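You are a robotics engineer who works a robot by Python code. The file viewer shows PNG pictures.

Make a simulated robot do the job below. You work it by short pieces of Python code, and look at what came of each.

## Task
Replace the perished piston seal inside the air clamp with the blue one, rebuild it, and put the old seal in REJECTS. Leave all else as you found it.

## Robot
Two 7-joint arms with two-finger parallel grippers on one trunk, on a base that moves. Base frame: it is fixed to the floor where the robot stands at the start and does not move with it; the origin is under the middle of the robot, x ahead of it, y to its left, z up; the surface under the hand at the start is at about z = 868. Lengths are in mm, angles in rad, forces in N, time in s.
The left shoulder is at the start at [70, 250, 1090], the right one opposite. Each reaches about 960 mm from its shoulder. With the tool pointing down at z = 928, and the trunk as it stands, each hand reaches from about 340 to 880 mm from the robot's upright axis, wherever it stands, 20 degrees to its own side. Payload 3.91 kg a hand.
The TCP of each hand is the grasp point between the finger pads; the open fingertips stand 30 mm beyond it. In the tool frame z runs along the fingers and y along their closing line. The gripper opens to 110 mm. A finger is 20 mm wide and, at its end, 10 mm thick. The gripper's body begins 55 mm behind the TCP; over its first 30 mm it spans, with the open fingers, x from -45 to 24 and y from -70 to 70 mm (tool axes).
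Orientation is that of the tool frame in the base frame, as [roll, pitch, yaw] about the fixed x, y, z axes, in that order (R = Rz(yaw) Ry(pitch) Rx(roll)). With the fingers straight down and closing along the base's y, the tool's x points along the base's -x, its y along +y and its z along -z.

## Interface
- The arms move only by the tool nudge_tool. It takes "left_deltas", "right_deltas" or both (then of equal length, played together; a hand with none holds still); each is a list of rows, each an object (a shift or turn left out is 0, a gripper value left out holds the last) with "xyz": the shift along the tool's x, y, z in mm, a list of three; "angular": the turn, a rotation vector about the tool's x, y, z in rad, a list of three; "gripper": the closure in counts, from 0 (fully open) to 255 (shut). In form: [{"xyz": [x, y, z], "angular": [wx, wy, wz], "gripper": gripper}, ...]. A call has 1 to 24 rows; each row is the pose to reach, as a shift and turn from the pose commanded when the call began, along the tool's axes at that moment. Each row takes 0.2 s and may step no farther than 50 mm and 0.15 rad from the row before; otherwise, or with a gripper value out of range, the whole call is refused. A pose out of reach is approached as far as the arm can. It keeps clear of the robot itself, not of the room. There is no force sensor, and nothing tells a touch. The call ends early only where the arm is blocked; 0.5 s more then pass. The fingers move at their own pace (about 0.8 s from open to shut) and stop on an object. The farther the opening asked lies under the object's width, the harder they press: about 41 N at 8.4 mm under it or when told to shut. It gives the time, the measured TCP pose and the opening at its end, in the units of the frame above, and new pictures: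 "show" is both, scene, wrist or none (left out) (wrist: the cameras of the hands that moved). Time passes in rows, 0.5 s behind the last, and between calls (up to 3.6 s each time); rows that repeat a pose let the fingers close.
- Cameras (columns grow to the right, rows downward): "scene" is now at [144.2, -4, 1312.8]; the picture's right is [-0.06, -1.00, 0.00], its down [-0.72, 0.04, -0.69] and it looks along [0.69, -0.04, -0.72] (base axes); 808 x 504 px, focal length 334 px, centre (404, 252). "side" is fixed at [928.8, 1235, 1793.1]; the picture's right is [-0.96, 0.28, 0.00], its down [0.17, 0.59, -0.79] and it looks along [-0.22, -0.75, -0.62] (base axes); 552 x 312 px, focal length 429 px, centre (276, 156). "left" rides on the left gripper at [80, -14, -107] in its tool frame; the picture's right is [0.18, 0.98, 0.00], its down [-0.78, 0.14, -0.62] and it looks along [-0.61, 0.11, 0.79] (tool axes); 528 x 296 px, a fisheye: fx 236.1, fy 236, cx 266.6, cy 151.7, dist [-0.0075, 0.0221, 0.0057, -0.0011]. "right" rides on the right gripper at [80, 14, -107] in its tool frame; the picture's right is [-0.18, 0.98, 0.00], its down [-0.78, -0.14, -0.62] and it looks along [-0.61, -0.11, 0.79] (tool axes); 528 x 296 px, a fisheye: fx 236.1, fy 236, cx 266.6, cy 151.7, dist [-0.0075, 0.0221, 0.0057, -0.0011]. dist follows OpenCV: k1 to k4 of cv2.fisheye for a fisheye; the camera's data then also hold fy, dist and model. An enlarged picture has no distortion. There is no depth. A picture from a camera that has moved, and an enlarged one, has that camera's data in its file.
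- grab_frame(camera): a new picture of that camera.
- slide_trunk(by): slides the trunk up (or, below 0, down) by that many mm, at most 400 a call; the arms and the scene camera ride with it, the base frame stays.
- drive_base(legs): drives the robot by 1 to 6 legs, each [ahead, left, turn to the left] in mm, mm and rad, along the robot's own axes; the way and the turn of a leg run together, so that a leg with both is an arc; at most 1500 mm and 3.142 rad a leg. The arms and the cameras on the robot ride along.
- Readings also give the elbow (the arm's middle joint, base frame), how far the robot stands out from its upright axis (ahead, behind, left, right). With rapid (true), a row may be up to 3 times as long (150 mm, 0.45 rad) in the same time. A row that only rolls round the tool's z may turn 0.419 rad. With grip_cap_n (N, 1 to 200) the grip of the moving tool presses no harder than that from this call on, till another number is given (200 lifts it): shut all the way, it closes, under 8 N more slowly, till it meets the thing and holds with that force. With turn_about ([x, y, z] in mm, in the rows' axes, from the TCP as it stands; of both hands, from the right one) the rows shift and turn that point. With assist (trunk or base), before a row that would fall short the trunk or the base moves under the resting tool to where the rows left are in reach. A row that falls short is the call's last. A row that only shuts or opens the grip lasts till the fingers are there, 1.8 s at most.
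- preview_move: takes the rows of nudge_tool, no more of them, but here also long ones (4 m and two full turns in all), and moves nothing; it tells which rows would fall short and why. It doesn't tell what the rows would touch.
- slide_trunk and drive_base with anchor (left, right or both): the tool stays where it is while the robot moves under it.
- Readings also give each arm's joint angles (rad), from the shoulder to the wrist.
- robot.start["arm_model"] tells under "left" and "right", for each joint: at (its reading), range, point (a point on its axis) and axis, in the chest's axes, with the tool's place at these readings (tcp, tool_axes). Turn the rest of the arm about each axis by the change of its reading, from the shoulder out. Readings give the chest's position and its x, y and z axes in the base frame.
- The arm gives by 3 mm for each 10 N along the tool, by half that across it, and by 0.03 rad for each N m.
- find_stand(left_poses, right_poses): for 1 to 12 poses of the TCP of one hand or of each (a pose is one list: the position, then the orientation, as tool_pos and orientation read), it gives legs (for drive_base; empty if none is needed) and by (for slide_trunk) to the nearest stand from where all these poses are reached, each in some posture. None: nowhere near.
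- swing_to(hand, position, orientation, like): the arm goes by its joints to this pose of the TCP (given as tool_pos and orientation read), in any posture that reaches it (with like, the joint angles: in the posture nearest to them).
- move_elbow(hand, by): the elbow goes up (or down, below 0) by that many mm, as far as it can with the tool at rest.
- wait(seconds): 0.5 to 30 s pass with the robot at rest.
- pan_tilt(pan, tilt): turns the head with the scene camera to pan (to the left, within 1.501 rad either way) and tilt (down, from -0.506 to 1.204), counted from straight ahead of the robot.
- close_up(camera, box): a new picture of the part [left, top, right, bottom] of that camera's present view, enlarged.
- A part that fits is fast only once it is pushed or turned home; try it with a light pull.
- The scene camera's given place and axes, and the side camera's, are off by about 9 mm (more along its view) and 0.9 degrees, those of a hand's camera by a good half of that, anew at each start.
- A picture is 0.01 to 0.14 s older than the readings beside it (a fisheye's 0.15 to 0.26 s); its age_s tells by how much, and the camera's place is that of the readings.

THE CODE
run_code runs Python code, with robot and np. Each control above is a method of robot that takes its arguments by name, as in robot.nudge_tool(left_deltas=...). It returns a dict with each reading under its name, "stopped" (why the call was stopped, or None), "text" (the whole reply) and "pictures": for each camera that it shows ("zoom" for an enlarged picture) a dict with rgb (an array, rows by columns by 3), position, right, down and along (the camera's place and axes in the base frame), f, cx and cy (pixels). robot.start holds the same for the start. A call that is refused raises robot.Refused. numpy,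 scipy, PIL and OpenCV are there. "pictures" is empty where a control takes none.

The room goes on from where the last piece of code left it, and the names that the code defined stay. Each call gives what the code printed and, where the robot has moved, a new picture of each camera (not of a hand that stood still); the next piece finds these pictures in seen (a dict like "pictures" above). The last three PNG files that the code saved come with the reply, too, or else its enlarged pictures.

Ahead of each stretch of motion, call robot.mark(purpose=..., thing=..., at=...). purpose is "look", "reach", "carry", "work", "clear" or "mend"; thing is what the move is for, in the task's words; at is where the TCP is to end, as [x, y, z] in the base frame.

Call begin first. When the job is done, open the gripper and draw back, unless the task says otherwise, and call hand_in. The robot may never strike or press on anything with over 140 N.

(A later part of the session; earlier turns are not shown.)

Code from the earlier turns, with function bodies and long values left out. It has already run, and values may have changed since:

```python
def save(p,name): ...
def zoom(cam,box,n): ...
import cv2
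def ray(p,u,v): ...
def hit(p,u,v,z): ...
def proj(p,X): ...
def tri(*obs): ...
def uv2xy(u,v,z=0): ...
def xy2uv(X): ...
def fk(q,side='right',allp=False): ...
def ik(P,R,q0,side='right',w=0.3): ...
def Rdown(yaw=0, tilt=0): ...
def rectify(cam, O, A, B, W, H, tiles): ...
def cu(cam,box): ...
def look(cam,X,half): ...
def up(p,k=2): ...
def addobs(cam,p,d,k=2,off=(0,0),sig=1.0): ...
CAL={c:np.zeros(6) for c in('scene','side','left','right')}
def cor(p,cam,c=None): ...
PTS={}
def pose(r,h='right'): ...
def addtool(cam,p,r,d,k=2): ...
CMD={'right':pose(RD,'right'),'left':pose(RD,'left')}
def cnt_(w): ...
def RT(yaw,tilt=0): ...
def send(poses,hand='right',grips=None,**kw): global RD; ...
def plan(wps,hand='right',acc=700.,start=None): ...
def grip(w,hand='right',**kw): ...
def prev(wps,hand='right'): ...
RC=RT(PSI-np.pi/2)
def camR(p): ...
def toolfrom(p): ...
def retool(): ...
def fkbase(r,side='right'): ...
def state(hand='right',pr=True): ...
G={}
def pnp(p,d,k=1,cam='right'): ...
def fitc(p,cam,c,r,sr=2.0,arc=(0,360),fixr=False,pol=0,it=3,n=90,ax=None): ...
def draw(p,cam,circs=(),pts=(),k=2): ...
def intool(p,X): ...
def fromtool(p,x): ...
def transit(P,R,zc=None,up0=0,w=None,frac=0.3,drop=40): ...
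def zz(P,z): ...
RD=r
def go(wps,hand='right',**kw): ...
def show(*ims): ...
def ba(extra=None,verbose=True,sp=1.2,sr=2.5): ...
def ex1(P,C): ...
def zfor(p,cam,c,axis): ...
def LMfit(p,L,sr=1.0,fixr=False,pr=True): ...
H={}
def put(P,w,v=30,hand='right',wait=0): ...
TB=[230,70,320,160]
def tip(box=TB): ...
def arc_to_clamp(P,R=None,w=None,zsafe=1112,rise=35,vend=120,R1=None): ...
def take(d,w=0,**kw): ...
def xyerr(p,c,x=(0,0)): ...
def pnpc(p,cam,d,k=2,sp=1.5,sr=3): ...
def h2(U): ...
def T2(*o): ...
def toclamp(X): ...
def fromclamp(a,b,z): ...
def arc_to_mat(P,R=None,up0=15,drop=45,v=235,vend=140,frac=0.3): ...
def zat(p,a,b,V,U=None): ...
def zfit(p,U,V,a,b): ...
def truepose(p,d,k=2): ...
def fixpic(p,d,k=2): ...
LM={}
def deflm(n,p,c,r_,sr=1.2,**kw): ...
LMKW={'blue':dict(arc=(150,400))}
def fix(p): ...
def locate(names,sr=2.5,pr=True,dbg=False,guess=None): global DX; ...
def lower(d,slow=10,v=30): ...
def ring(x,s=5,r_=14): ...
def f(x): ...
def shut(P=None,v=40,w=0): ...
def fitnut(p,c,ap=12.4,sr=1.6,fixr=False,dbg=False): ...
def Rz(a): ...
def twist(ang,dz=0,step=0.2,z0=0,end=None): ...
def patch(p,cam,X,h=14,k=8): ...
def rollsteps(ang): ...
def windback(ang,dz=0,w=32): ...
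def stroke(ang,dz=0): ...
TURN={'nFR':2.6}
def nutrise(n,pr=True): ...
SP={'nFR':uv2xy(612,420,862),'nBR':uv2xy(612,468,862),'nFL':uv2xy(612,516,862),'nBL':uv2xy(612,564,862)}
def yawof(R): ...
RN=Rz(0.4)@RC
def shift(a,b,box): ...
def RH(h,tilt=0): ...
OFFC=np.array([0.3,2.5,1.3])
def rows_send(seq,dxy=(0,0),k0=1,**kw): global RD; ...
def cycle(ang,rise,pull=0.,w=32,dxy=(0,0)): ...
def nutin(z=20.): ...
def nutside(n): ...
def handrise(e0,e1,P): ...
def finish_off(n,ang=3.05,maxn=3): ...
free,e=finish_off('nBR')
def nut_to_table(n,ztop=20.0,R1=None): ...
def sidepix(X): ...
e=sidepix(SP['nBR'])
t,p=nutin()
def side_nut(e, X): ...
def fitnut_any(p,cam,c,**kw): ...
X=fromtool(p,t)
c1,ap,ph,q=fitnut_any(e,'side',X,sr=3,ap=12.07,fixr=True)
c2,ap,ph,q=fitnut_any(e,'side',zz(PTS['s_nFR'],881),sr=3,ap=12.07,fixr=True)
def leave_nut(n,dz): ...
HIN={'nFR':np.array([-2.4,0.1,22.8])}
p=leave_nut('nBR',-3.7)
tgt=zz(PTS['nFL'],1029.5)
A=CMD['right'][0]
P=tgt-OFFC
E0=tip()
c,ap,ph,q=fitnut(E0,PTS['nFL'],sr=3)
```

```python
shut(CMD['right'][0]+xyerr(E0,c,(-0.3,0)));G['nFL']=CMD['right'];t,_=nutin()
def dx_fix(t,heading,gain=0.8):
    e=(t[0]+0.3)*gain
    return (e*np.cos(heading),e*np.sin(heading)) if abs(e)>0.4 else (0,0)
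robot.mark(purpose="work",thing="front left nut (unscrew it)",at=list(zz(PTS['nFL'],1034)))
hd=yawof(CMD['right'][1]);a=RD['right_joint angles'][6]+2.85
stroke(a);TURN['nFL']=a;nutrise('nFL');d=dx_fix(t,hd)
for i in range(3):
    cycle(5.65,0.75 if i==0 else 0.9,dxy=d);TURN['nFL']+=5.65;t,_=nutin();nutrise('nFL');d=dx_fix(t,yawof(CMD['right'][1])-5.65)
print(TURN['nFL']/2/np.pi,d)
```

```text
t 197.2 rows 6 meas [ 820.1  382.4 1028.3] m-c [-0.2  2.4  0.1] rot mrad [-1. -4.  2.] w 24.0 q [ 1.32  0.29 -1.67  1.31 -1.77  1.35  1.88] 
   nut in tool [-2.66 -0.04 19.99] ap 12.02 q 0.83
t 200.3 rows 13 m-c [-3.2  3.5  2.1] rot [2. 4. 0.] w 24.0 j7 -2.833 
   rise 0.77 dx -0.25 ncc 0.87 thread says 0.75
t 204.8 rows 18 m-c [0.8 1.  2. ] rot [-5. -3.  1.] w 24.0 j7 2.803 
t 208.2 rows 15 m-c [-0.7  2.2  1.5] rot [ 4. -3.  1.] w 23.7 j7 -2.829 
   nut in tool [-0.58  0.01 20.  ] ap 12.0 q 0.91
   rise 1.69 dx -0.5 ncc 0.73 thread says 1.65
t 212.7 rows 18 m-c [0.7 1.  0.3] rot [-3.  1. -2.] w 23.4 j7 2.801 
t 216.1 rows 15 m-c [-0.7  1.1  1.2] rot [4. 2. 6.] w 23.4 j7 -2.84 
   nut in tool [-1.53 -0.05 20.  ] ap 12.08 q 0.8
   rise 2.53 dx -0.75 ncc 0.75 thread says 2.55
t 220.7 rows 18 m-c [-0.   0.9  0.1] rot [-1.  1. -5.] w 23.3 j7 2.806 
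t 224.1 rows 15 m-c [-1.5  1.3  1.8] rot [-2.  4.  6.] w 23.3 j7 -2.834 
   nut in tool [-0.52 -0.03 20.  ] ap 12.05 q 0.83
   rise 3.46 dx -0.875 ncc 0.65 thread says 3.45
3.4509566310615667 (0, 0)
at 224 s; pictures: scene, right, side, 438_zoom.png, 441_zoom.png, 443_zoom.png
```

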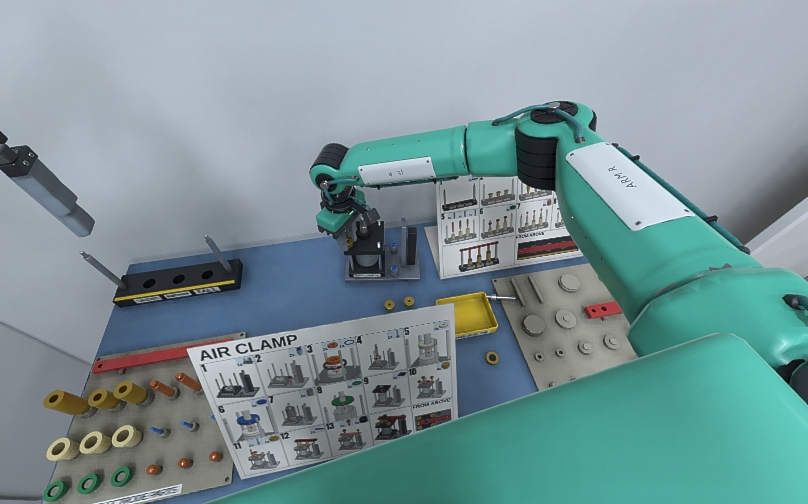

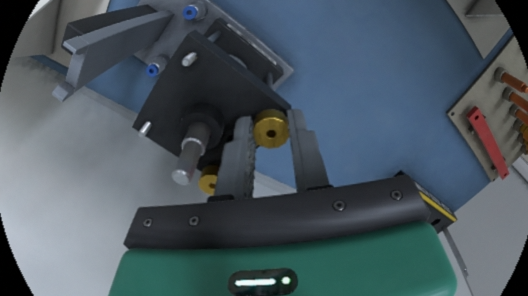

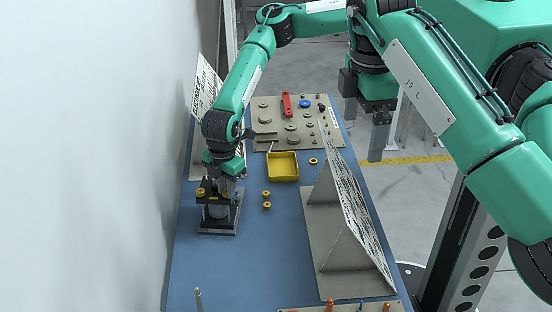

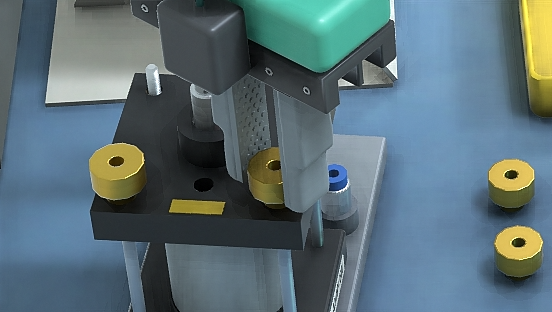

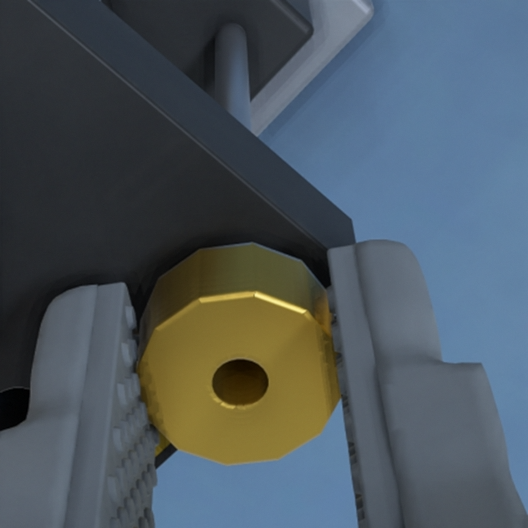

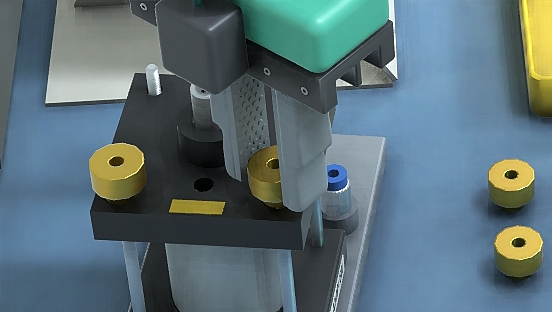

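```python
def settle(): 
    global RD
    RD=robot.wait(seconds=0.5)
free,e=finish_off('nFL',ang=5.65,maxn=1);print(free);t,p=nutin();show(p['rgb'],up(e))
```

```text
t 228.6 rows 18 m-c [-1.4  1.1  0.9] rot [-4.  4.  4.] w 23.7 j7 2.801 
t 232.4 rows 16 m-c [-0.8  1.5  0.2] rot [-0. -0.  6.] w 23.7 j7 -2.833 
   hand rose 3.16 dx px 0.0 ncc 0.8
   turns 4.35
True
   nut in tool [-0.66 -0.03 20.  ] ap 12.06 q 0.88
at 232 s; pictures: scene, side, v076.png
```

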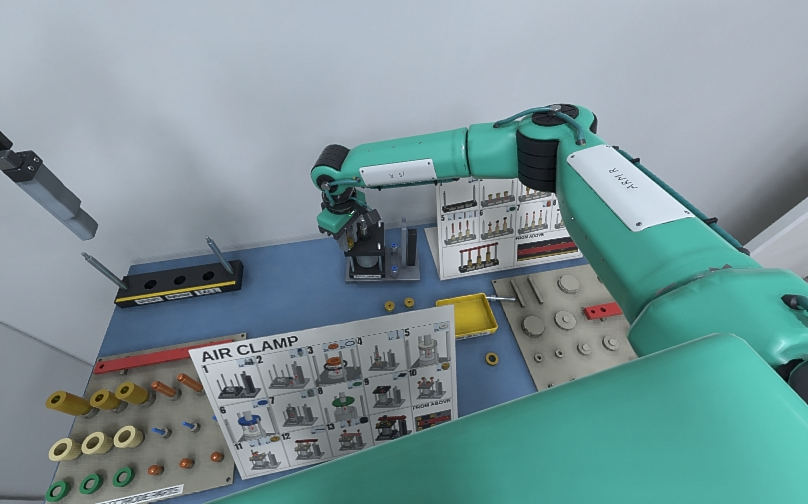

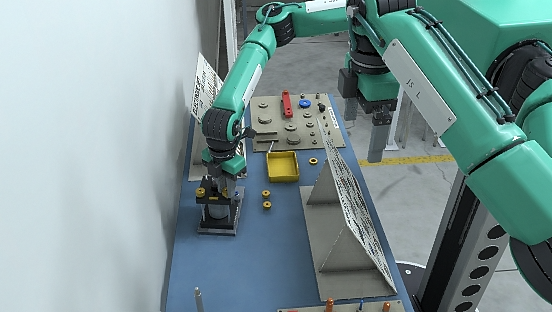

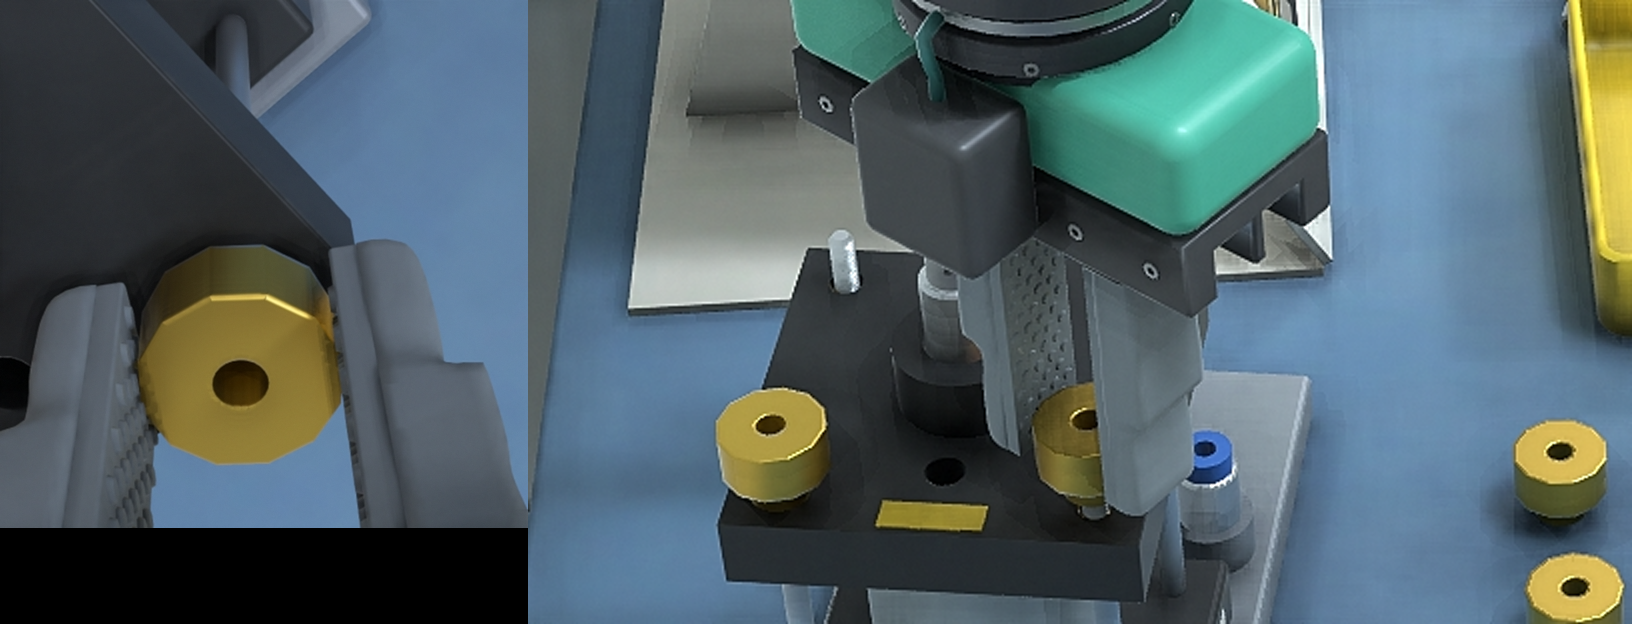

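```python
def nut_to_table(n,zl=1096,ztop=20.0):
    robot.mark(purpose="carry",thing={'nBR':'back right','nFL':'front left','nBL':'back left'}[n]+" nut to the table",at=list(SP[n]+[0,0,40]))
    A,R=CMD['right'];P=zz(SP[n]-OFFC,878.9+ztop)
    wp=[dict(P=A+[0,0,14],b=4,v=60),dict(P=zz(A,zl),b=14,v=150),dict(P=zz(P,zl-8),R=Rz(0.75)@RC,b=60),dict(P=P+[0,0,45],R=RN,b=25),dict(P=P+[0,0,9],b=4,v=100),dict(P=P,v=25)]
    print(len(plan(wp)[0]));go(wp)
nut_to_table('nFL',zl=1075)
t,p=nutin();assert 22.5<RD['right_width']<25
grip(34);H['nFL']=CMD['right']
def standing(n):
    robot.mark(purpose="clear",thing="nut on the table",at=list(CMD['right'][0]))
    p=tip();c,ap,ph,q=fitnut(p,fromtool(p,[0,0,20]),sr=2.5);PTS['s_'+n]=c;HIN[n]=intool(p,c);print('   standing',c.round(1),HIN[n].round(2),round(ap,2),round(q,2));return p,q
p,q=standing('nFL');assert q>0.7
tgt=zz(PTS['nBL'],1029.5)
robot.mark(purpose="reach",thing="back left nut",at=list(tgt))
A=CMD['right'][0];P=tgt-OFFC
go([dict(P=zz(A,1095),R=RH(1.3),b=55,v=220),dict(P=zz(P,1098),R=RH(0.8),b=30),dict(P=P,v=80)]);state()
show(p['rgb'])
```

```text
22
t 237.2 rows 22 meas [702.6 376.2 899.4] m-c [-2.5  0.2  0.5] rot mrad [ 0. -2.  3.] w 23.7 q [ 1.18  0.37 -1.88  1.52 -1.95  1.12 -0.42] 
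   nut in tool [-0.73 -0.02 20.  ] ap 12.03 q 0.92
t 237.7 rows 1 meas [702.4 376.4 899.6] m-c [-2.7  0.4  0.7] rot mrad [ 0. -1.  3.] w 33.9 q [ 1.19  0.37 -1.88  1.52 -1.95  1.12 -0.42] 
   standing [704.7 374.4 878.7] [-0.44  0.09 20.  ] 11.98 1.0
t 240.8 rows 13 meas [ 885.4  355.8 1028.1] m-c [-0.9  1.3 -0.1] rot mrad [-1.  5.  8.] w 33.9 q [ 1.34  0.21 -1.67  1.01 -1.69  1.33 -0.09] 
   cam-tool [ 886.5  355.  1028.4] cam-c [0.3 0.5 0.2] rot [-1.  4.  8.]
at 241 s; pictures: scene, right, side, v077.png
```

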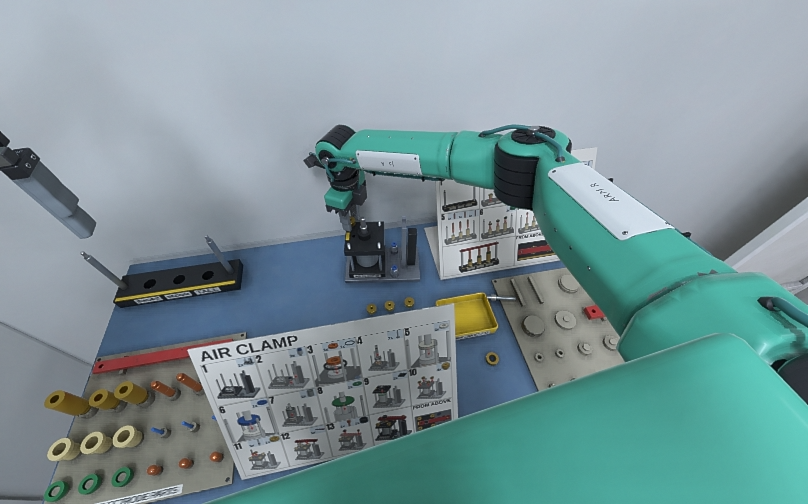

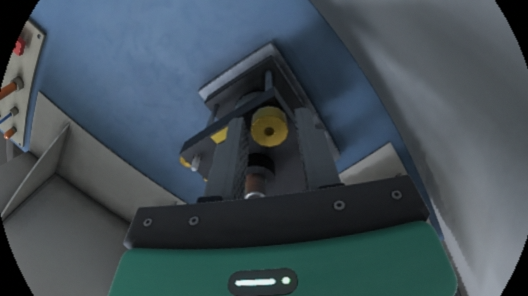

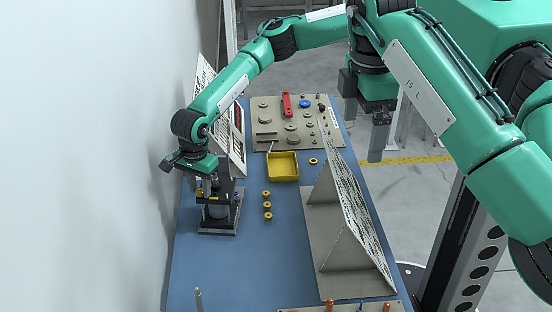

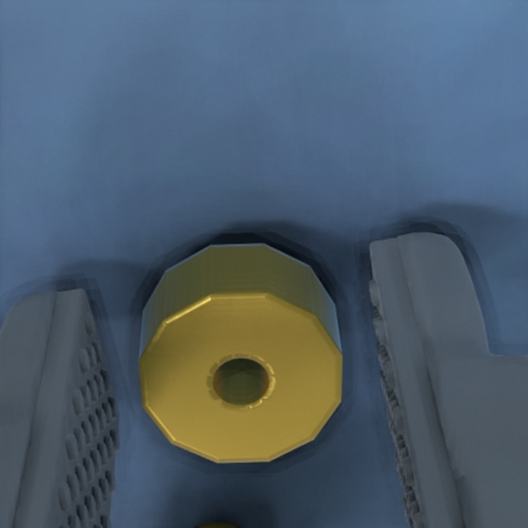

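```python
E0=tip();c,ap,ph,q=fitnut(E0,PTS['nBL'],sr=3);print(intool(E0,c),ap,np.degrees(ph),q)
shut(CMD['right'][0]+xyerr(E0,c,(-0.3,0)));G['nBL']=CMD['right'];t,_=nutin()
robot.mark(purpose="work",thing="back left nut (unscrew it)",at=list(zz(PTS['nBL'],1034)))
hd=yawof(CMD['right'][1]);a=RD['right_joint angles'][6]+2.87;print(a)
stroke(a);TURN['nBL']=a;d=dx_fix(t,hd)
for i in range(8):
    cycle(a,a/2/np.pi,dxy=d);TURN['nBL']+=a;t,_=nutin();d=dx_fix(t,hd,0.6)
print(TURN['nBL']/2/np.pi);nutrise('nBL');show(up(nutside('nBL')))
```

```text
[ 2.235 -0.74  18.948] 12.052923900358989 8.831224682105471 0.9861111111111112
t 241.6 rows 3 meas [ 886.9  358.1 1025.8] m-c [-0.6  1.2 -2.4] rot mrad [-2.  5. -1.] w 23.5 q [ 1.34  0.2  -1.67  1.   -1.69  1.33 -0.09] 
   nut in tool [-0.8  -0.03 20.  ] ap 12.16 q 0.83
2.783
t 243.7 rows 8 m-c [-0.9  1.  -1.9] rot [-2.  1.  6.] w 23.5 j7 -2.871 
t 248.7 rows 19 m-c [-2.3  1.2  1.5] rot [-1. -5.  5.] w 23.6 j7 -2.864 
   nut in tool [-0.7  -0.07 20.  ] ap 12.02 q 0.92
t 253.8 rows 19 m-c [-2.4  1.1  1.4] rot [-4.  4.  7.] w 23.4 j7 -2.869 
   nut in tool [-0.95 -0.03 20.  ] ap 12.02 q 0.85
t 259.0 rows 19 m-c [-2.2  1.1  1.1] rot [4. 2. 3.] w 23.8 j7 -2.871 
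   nut in tool [-0.92 -0.04 20.  ] ap 12.06 q 0.9
t 264.1 rows 19 m-c [-1.6  0.6  2.1] rot [2. 5. 6.] w 23.8 j7 -2.871 
   nut in tool [-0.49  0.03 20.  ] ap 11.96 q 0.92
t 268.9 rows 19 m-c [-1.4  0.8  1.4] rot [ 0. -4.  2.] w 23.0 j7 -2.861 
   nut in tool [-0.54 -0.03 20.  ] ap 12.02 q 0.85
t 274.0 rows 19 m-c [-1.4  0.7  0.9] rot [-1.  1.  3.] w 23.0 j7 -2.866 
   nut in tool [-0.95 -0.06 20.  ] ap 12.07 q 0.86
t 279.0 rows 19 m-c [-1.8  0.6  0.8] rot [0. 1. 6.] w 23.8 j7 -2.869 
   nut in tool [-1.42 -0.1  20.  ] ap 12.08 q 0.88
t 284.0 rows 19 m-c [-0.6  1.9  1.1] rot [-1. -2. -2.] w 23.3 j7 -2.857 
   nut in tool [-0.47 -0.1  20.  ] ap 12.06 q 0.86
3.9863538596227035
   rise 3.38 dx 30.375 ncc 0.55 thread says 3.99
at 284 s; pictures: scene, right, side, v078.png
```

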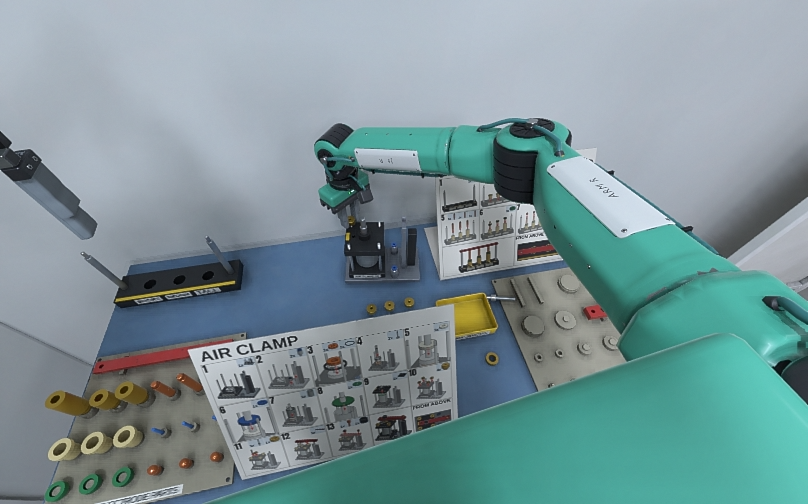

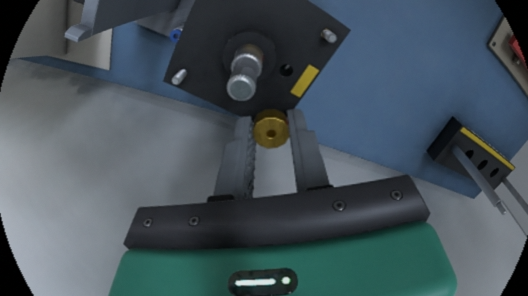

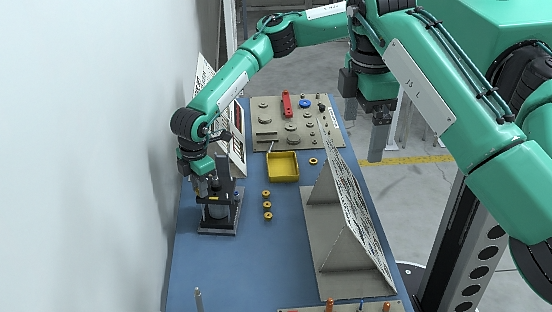

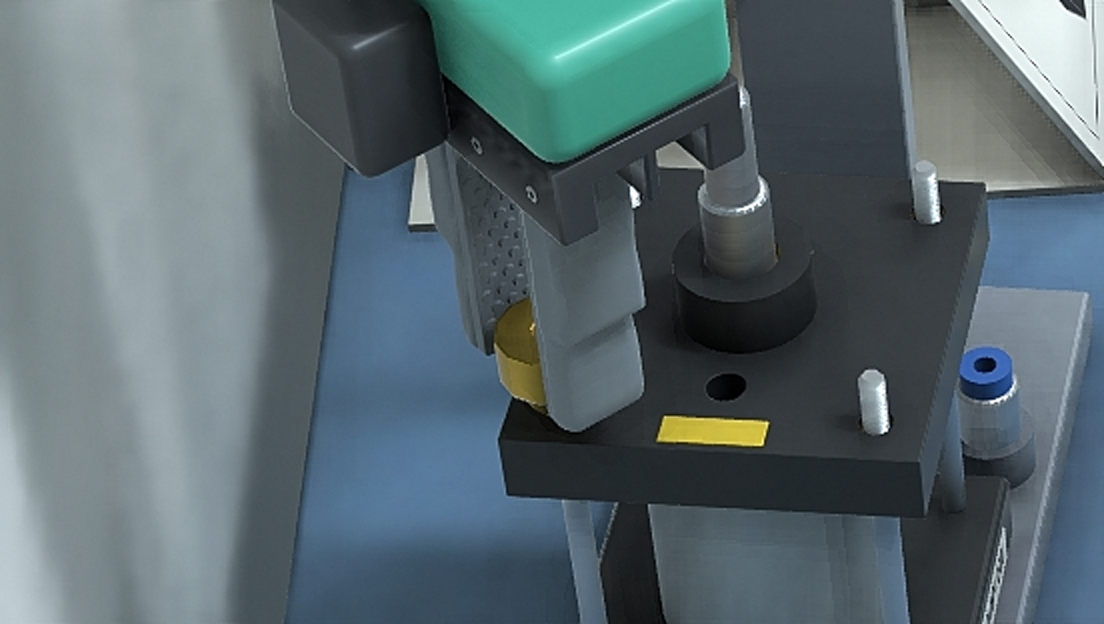

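```python
free,e=finish_off('nBL',ang=a,maxn=1);print(free);t,p=nutin();show(p['rgb'],up(e))
if free:
    nut_to_table('nBL',zl=1096)
    t,p=nutin();assert 22.5<RD['right_width']<25
    grip(34);H['nBL']=CMD['right'];p,q=standing('nBL');show(p['rgb'])
```

```text
t 289.3 rows 20 m-c [0.2 3.4 0.4] rot [-2. -1.  4.] w 23.3 j7 -2.857 
   hand rose 3.01 dx px 0.0 ncc 0.94
   turns 4.43
True
   nut in tool [-0.6  -0.05 20.  ] ap 12.04 q 0.84
21
t 293.8 rows 21 meas [714.9 423.9 898.6] m-c [-0.1  0.9 -0.3] rot mrad [4. 5. 4.] w 23.3 q [ 1.16  0.26 -1.83  1.43 -1.95  1.17 -0.42] 
   nut in tool [-0.71 -0.05 20.  ] ap 12.02 q 0.88
t 294.3 rows 1 meas [715.1 424.1 898.7] m-c [ 0.1  1.1 -0.2] rot mrad [-1. -1.  4.] w 34.5 q [ 1.16  0.26 -1.83  1.43 -1.95  1.17 -0.42] 
   standing [715.6 422.2 878.3] [-0.65 -0.34 20.  ] 12.06 1.0
at 294 s; pictures: scene, right, side, v079.png, v080.png
```

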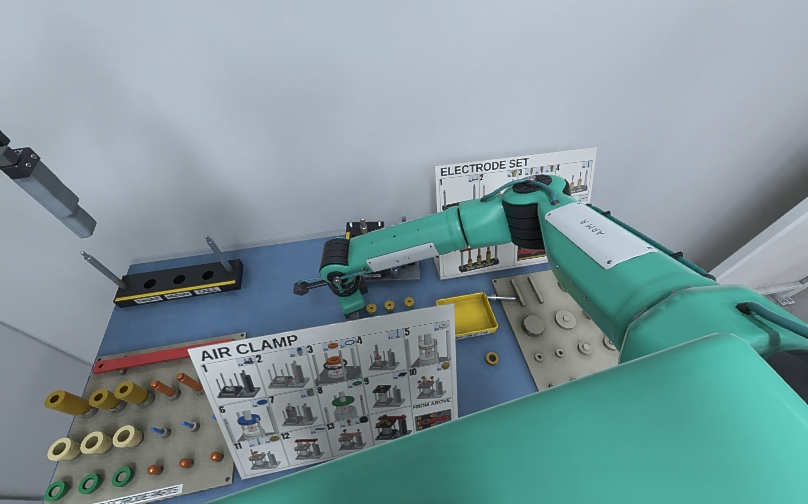

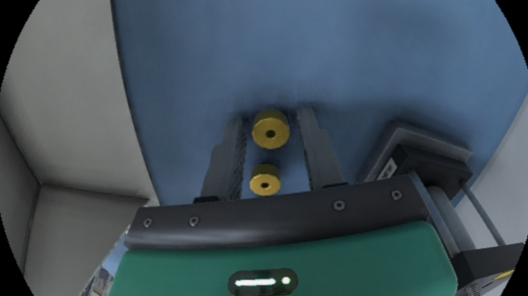

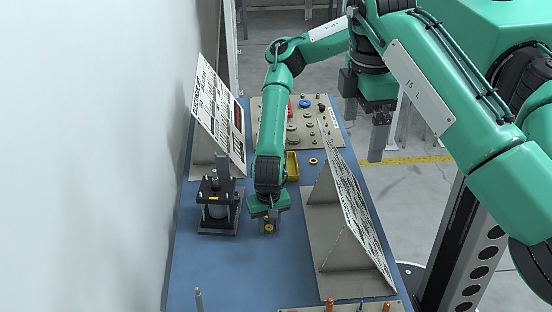

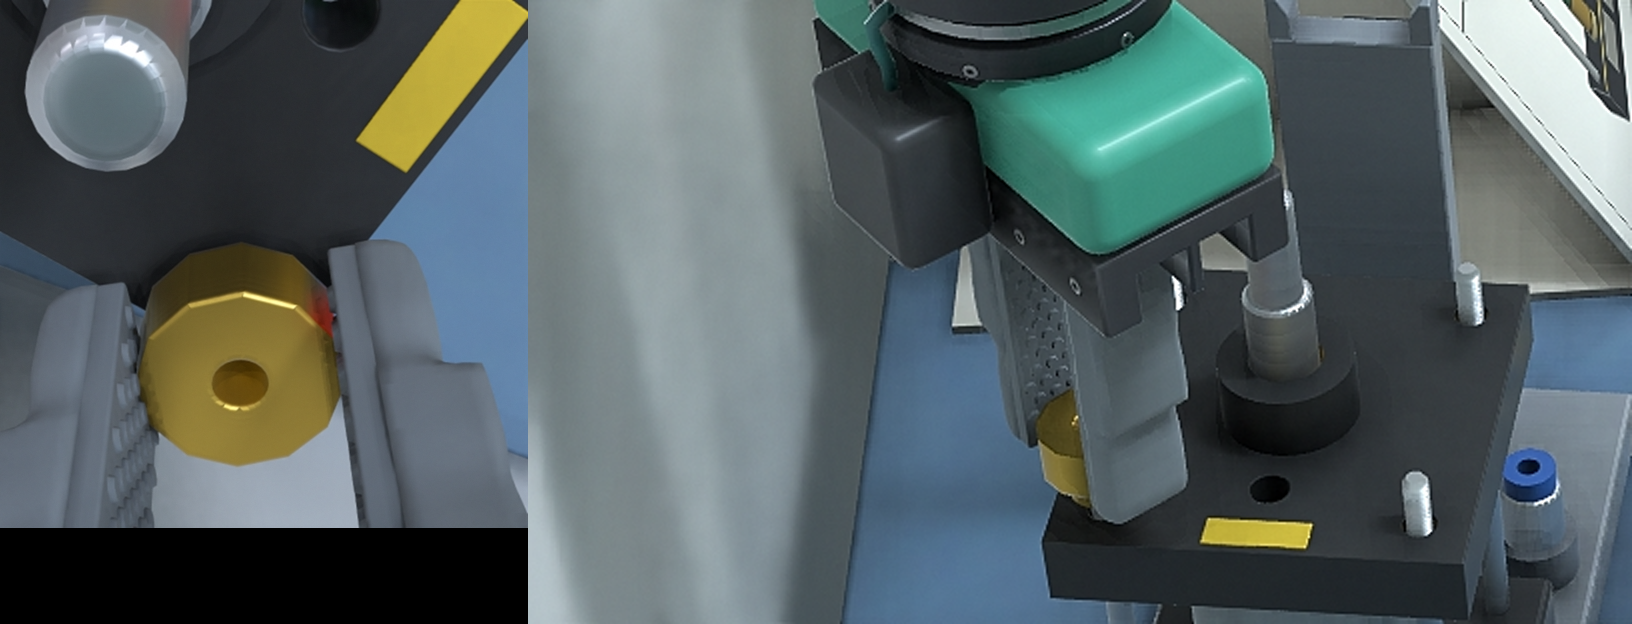

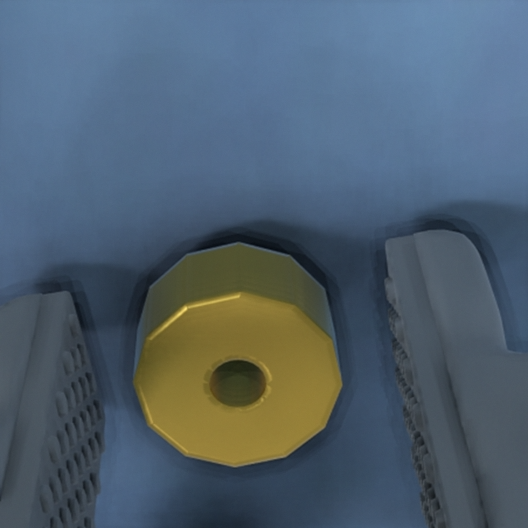

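```python
RC2=Rz(-0.004)@RC;OFFC=np.array([0.2,2.0,1.2])
tgt=fromclamp(0,0,1005.5)
robot.mark(purpose="reach",thing="top plate of the air clamp",at=list(tgt))
A=CMD['right'][0];P=tgt-OFFC
go([dict(P=zz(A,960),b=20,v=200),dict(P=zz(A,1095),R=RC2,b=55,v=220,w=110),dict(P=zz(P,1098),b=30),dict(P=P+[0,0,25],b=8,v=130),dict(P=P,v=50)]);state()
```

```text
t 297.3 rows 13 meas [ 839.7  336.  1004. ] m-c [ 0.1  1.7 -0.3] rot mrad [ 2. -1.  4.] w 110.0 q [ 1.3   0.33 -1.68  1.23 -1.75  1.3  -0.38] 
   cam-tool [ 840.2  335.8 1003.8] cam-c [ 0.5  1.5 -0.5] rot [2. 1. 6.]
at 297 s; pictures: scene, right, side
```

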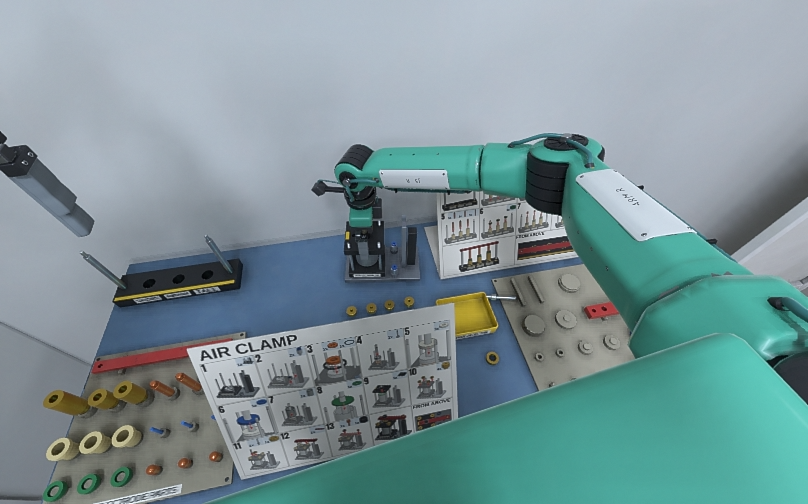

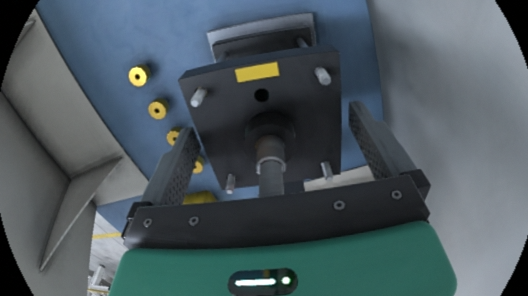

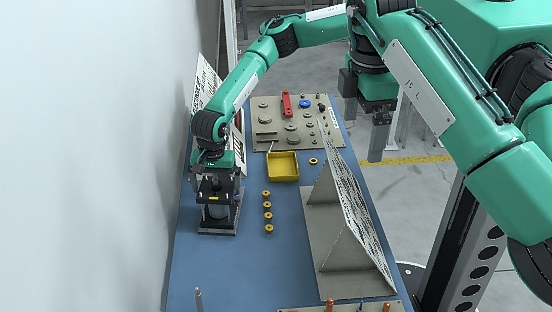

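```python
K2=cu('right',[185,20,365,200]);K3=cu('right',[195,50,285,140]);K4=cu('right',[275,35,365,125])
show(draw(K2,'right',pts=[PTS['rod'],PTS['tFL'],PTS['tBL'],PTS['tbFL'],PTS['bFL'],LM['gph'][0]]+[fromclamp(a_,b_,1003) for a_ in(-36,36) for b_ in (-36,36)]))
```

```text
at 297 s; pictures: v081.png
```

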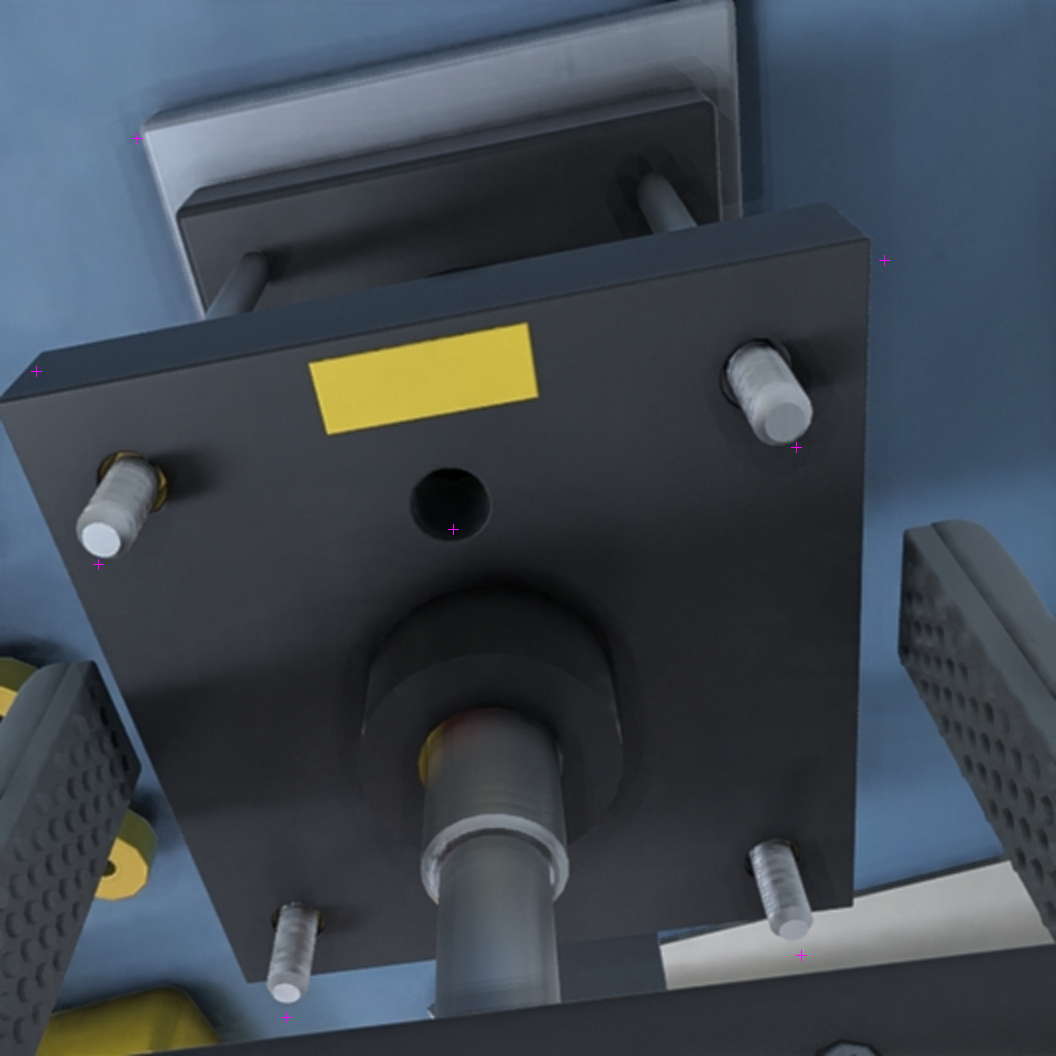

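```python
np.set_printoptions(suppress=True,precision=2,linewidth=160)
for k,v in PTS.items(): print(k,np.round(v,1),end='; ')
print()
for k,v in LM.items(): print(k,np.round(v[0],1),round(v[1],2),end='; ')
print(); print(LMKW)
for k,v in H.items(): print('H',k,np.round(v[0],1) if isinstance(v,tuple) else np.round(v,1),end='; ')
print()
for k,v in G.items(): print('G',k,np.round(v[0],1) if isinstance(v,tuple) else np.round(v,1),end='; ')
print(); print(CMD['right'], TB, CAL)
print(RD['text'])
```

```text
bBR [840.2 186.2 872.5]; bFL [810.  410.9 872.5]; bFR [739.  225.5 872.6]; cap [ 839.5  335.8 1058.3]; fit [777.4 283.1 907.5]; gp [ 849.3  361.2 1048.4]; lBL [ 867.   368.4 1040.7]; lBR [ 805.4  208.2 1040.6]; lFL [ 841.3  378.3 1040.7]; lFR [ 779.8  217.8 1040.6]; nBL [ 886.6  357.  1009.5]; nBR [ 860.4  289.8 1009.4]; nFL [ 819.   382.9 1009.5]; nFR [ 793.3  315.6 1009.4]; op [ 797.4  225.9 1054.5]; rFL [819.3 383.2 893.3]; rFR [793.2 316.1 893. ]; tFL [812.3 397.9 989.1]; tFR [778.  308.7 989. ]; tbFL [812.6 398.2 971.7]; tbFR [778.7 308.7 970.6]; hBlue [ 389.6 -187.4  884.9]; hD1 [ 573.9 -131.6  883. ]; hD2 [510.6  30.  884.7]; hG [493.1 -54.  883.5]; hGP [ 375.6 -255.4  883.9]; hO [417.6 -49.3 882.8]; hOP [ 315.  -235.   888.2]; hPist [ 551.6 -239.2  882.9]; hS1 [430.6  12.4 876.6]; hS2 [441.   63.1 876.6]; hW [ 404.2 -115.1  883.2]; sBL [657.8  41.4 868.1]; sBR [ 583.9 -319.9  868.1]; sFL [346.  105.9 868.1]; fing [ 9.6  0.5 30. ]; tBL [901.6 363.9 989.1]; hGl [ 326.7 -177.   884.8]; hCap [ 338.1 -127.7  885.3]; hN4 [348.1 -77.  882. ]; hN3 [358.2 -25.6 882. ]; hN2 [368.4  24.9 882. ]; hN1 [379.1  75.5 882. ]; r1a [ 455.3 -140.   880.2]; r1b [ 493.5 -150.6  881.2]; r2a [ 435.3 -237.8  879. ]; r2b [ 473.3 -249.8  879.2]; p1a [563.8  18.1 879.6]; p1b [641.7   2.5 879.8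]; p2a [553.8 -30.3 879.7]; p2b [631.3 -47.  880. ]; rod [ 840.   336.  1052.7]; gland [481.9 161.3 870.9]; s_nFR [685.7 280.6 878.9]; pin1 [588.6  28.5 880.3]; pin2 [614.7  67.1 869.4]; s_nBR [694.8 329.9 879.9]; s_nFL [704.7 374.4 878.7]; s_nBL [715.6 422.2 878.3]; 
W [ 404.5 -115.6  878. ] 16.84; blue [ 389.7 -187.5  886.2] 24.13; S1 [430.4  12.4 876.6] 4.64; S2 [440.9  63.1 876.6] 4.67; O [417.8 -49.  878. ] 14.83; G [492.7 -54.7 878. ] 23.85; D2 [509.7  28.7 884.7] 23.8; D1 [ 573.4 -132.6  883. ] 23.96; GP [ 375.6 -255.4  883.9] 4.65; OP [ 315.  -235.   888.2] 4.65; nFL [ 818.9  382.9 1009.5] 3.66; nBL [ 886.3  357.  1009.5] 3.37; gp [ 849.1  360.8 1046.6] 4.06; fit [777.4 283.1 907.5] 6.0; fit2 [850.4 255.1 907.5] 6.0; gph [849.4 361.5 989.1] 4.6; 
{'blue': {'arc': (150, 400)}}
H cap [ 336.5 -128.7  911.1]; H lever_pin [ 448.3 -263.8  929. ]; H gland [ 326.2 -176.8  910.4]; H nFR [685.2 282.8 901.4]; H nBR [695.2 329.  898.9]; H nFL [705.1 376.  898.9]; H nBL [715.  423.  898.9]; 
G cap [ 840.7  337.1 1073.8]; G op [ 796.6  223.6 1072.3]; G gland [ 838.6  335.5 1036.8]; G nFR [ 793.6  313.4 1027.7]; G gp [ 848.5  356.1 1046.5]; G nBR [ 859.3  287.7 1028.2]; G nFL [ 820.3  380.  1028.2]; G nBL [ 887.5  356.9 1028.2]; 
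(array([ 839.62,  334.32, 1004.3 ]), array([[ 0.36,  0.93,  0.  ],
       [ 0.93, -0.36,  0.  ],
       [ 0.  ,  0.  , -1.  ]])) [230, 70, 320, 160] {'scene': array([ -1.41,   3.96,  -2.22,  -8.39,   0.66, -12.79]), 'side': array([-0.74,  1.03,  3.47,  5.02,  0.88,  6.58]), 'left': array([-0., -0., -0., -0., -0.,  0.]), 'right': array([-2.64, -1.83, -5.22,  1.11,  0.88, -2.08])}
time_s: 297.3
left_tool_pos: [631.5, 718.0, 1405.1]
left_orientation: [-3.14, -0.002, 3.03]
left_width: 110.2
left_joint angles: [1.655, 1.005, -1.065, 2.164, 1.957, -2.011, 1.258]
left_elbow: [541.7, 1039.1, 1432.0]
right_tool_pos: [839.7, 336.0, 1004.0]
right_orientation: [3.141, -0.002, 1.204]
right_width: 110.0
right_joint angles: [1.3, 0.333, -1.677, 1.227, -1.754, 1.3, -0.382]
right_elbow: [577.4, 91.6, 1298.6]
right joints allow a turn about the tool's z of: [3.491, -2.618]
trunk travel left (down, up): [-840.0, 100.0]
robot x, y, heading: [181.1, 500.4, -0.11]
stands out: [744.0, 290.0, 660.0, 438.0]
chest position: [186.2, 497.5, 1402.9]
chest axes: [[0.9938, -0.1112, -0.0041], [0.1112, 0.9938, -0.0009], [0.0042, 0.0005, 1.0]]
head pan, tilt: [-0.298, 0.899]
at 297 s; pictures: none, as the robot has not moved
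```

```python
pr=robot.grab_frame(camera='right')['pictures']['right']
ps=robot.grab_frame(camera='scene')['pictures']['scene']
pd=robot.grab_frame(camera='side')['pictures']['side']
show(up(pr,3));show(up(ps,2));show(up(pd,3))
```

```text
at 297 s; pictures: v082.png, v083.png, v084.png
```

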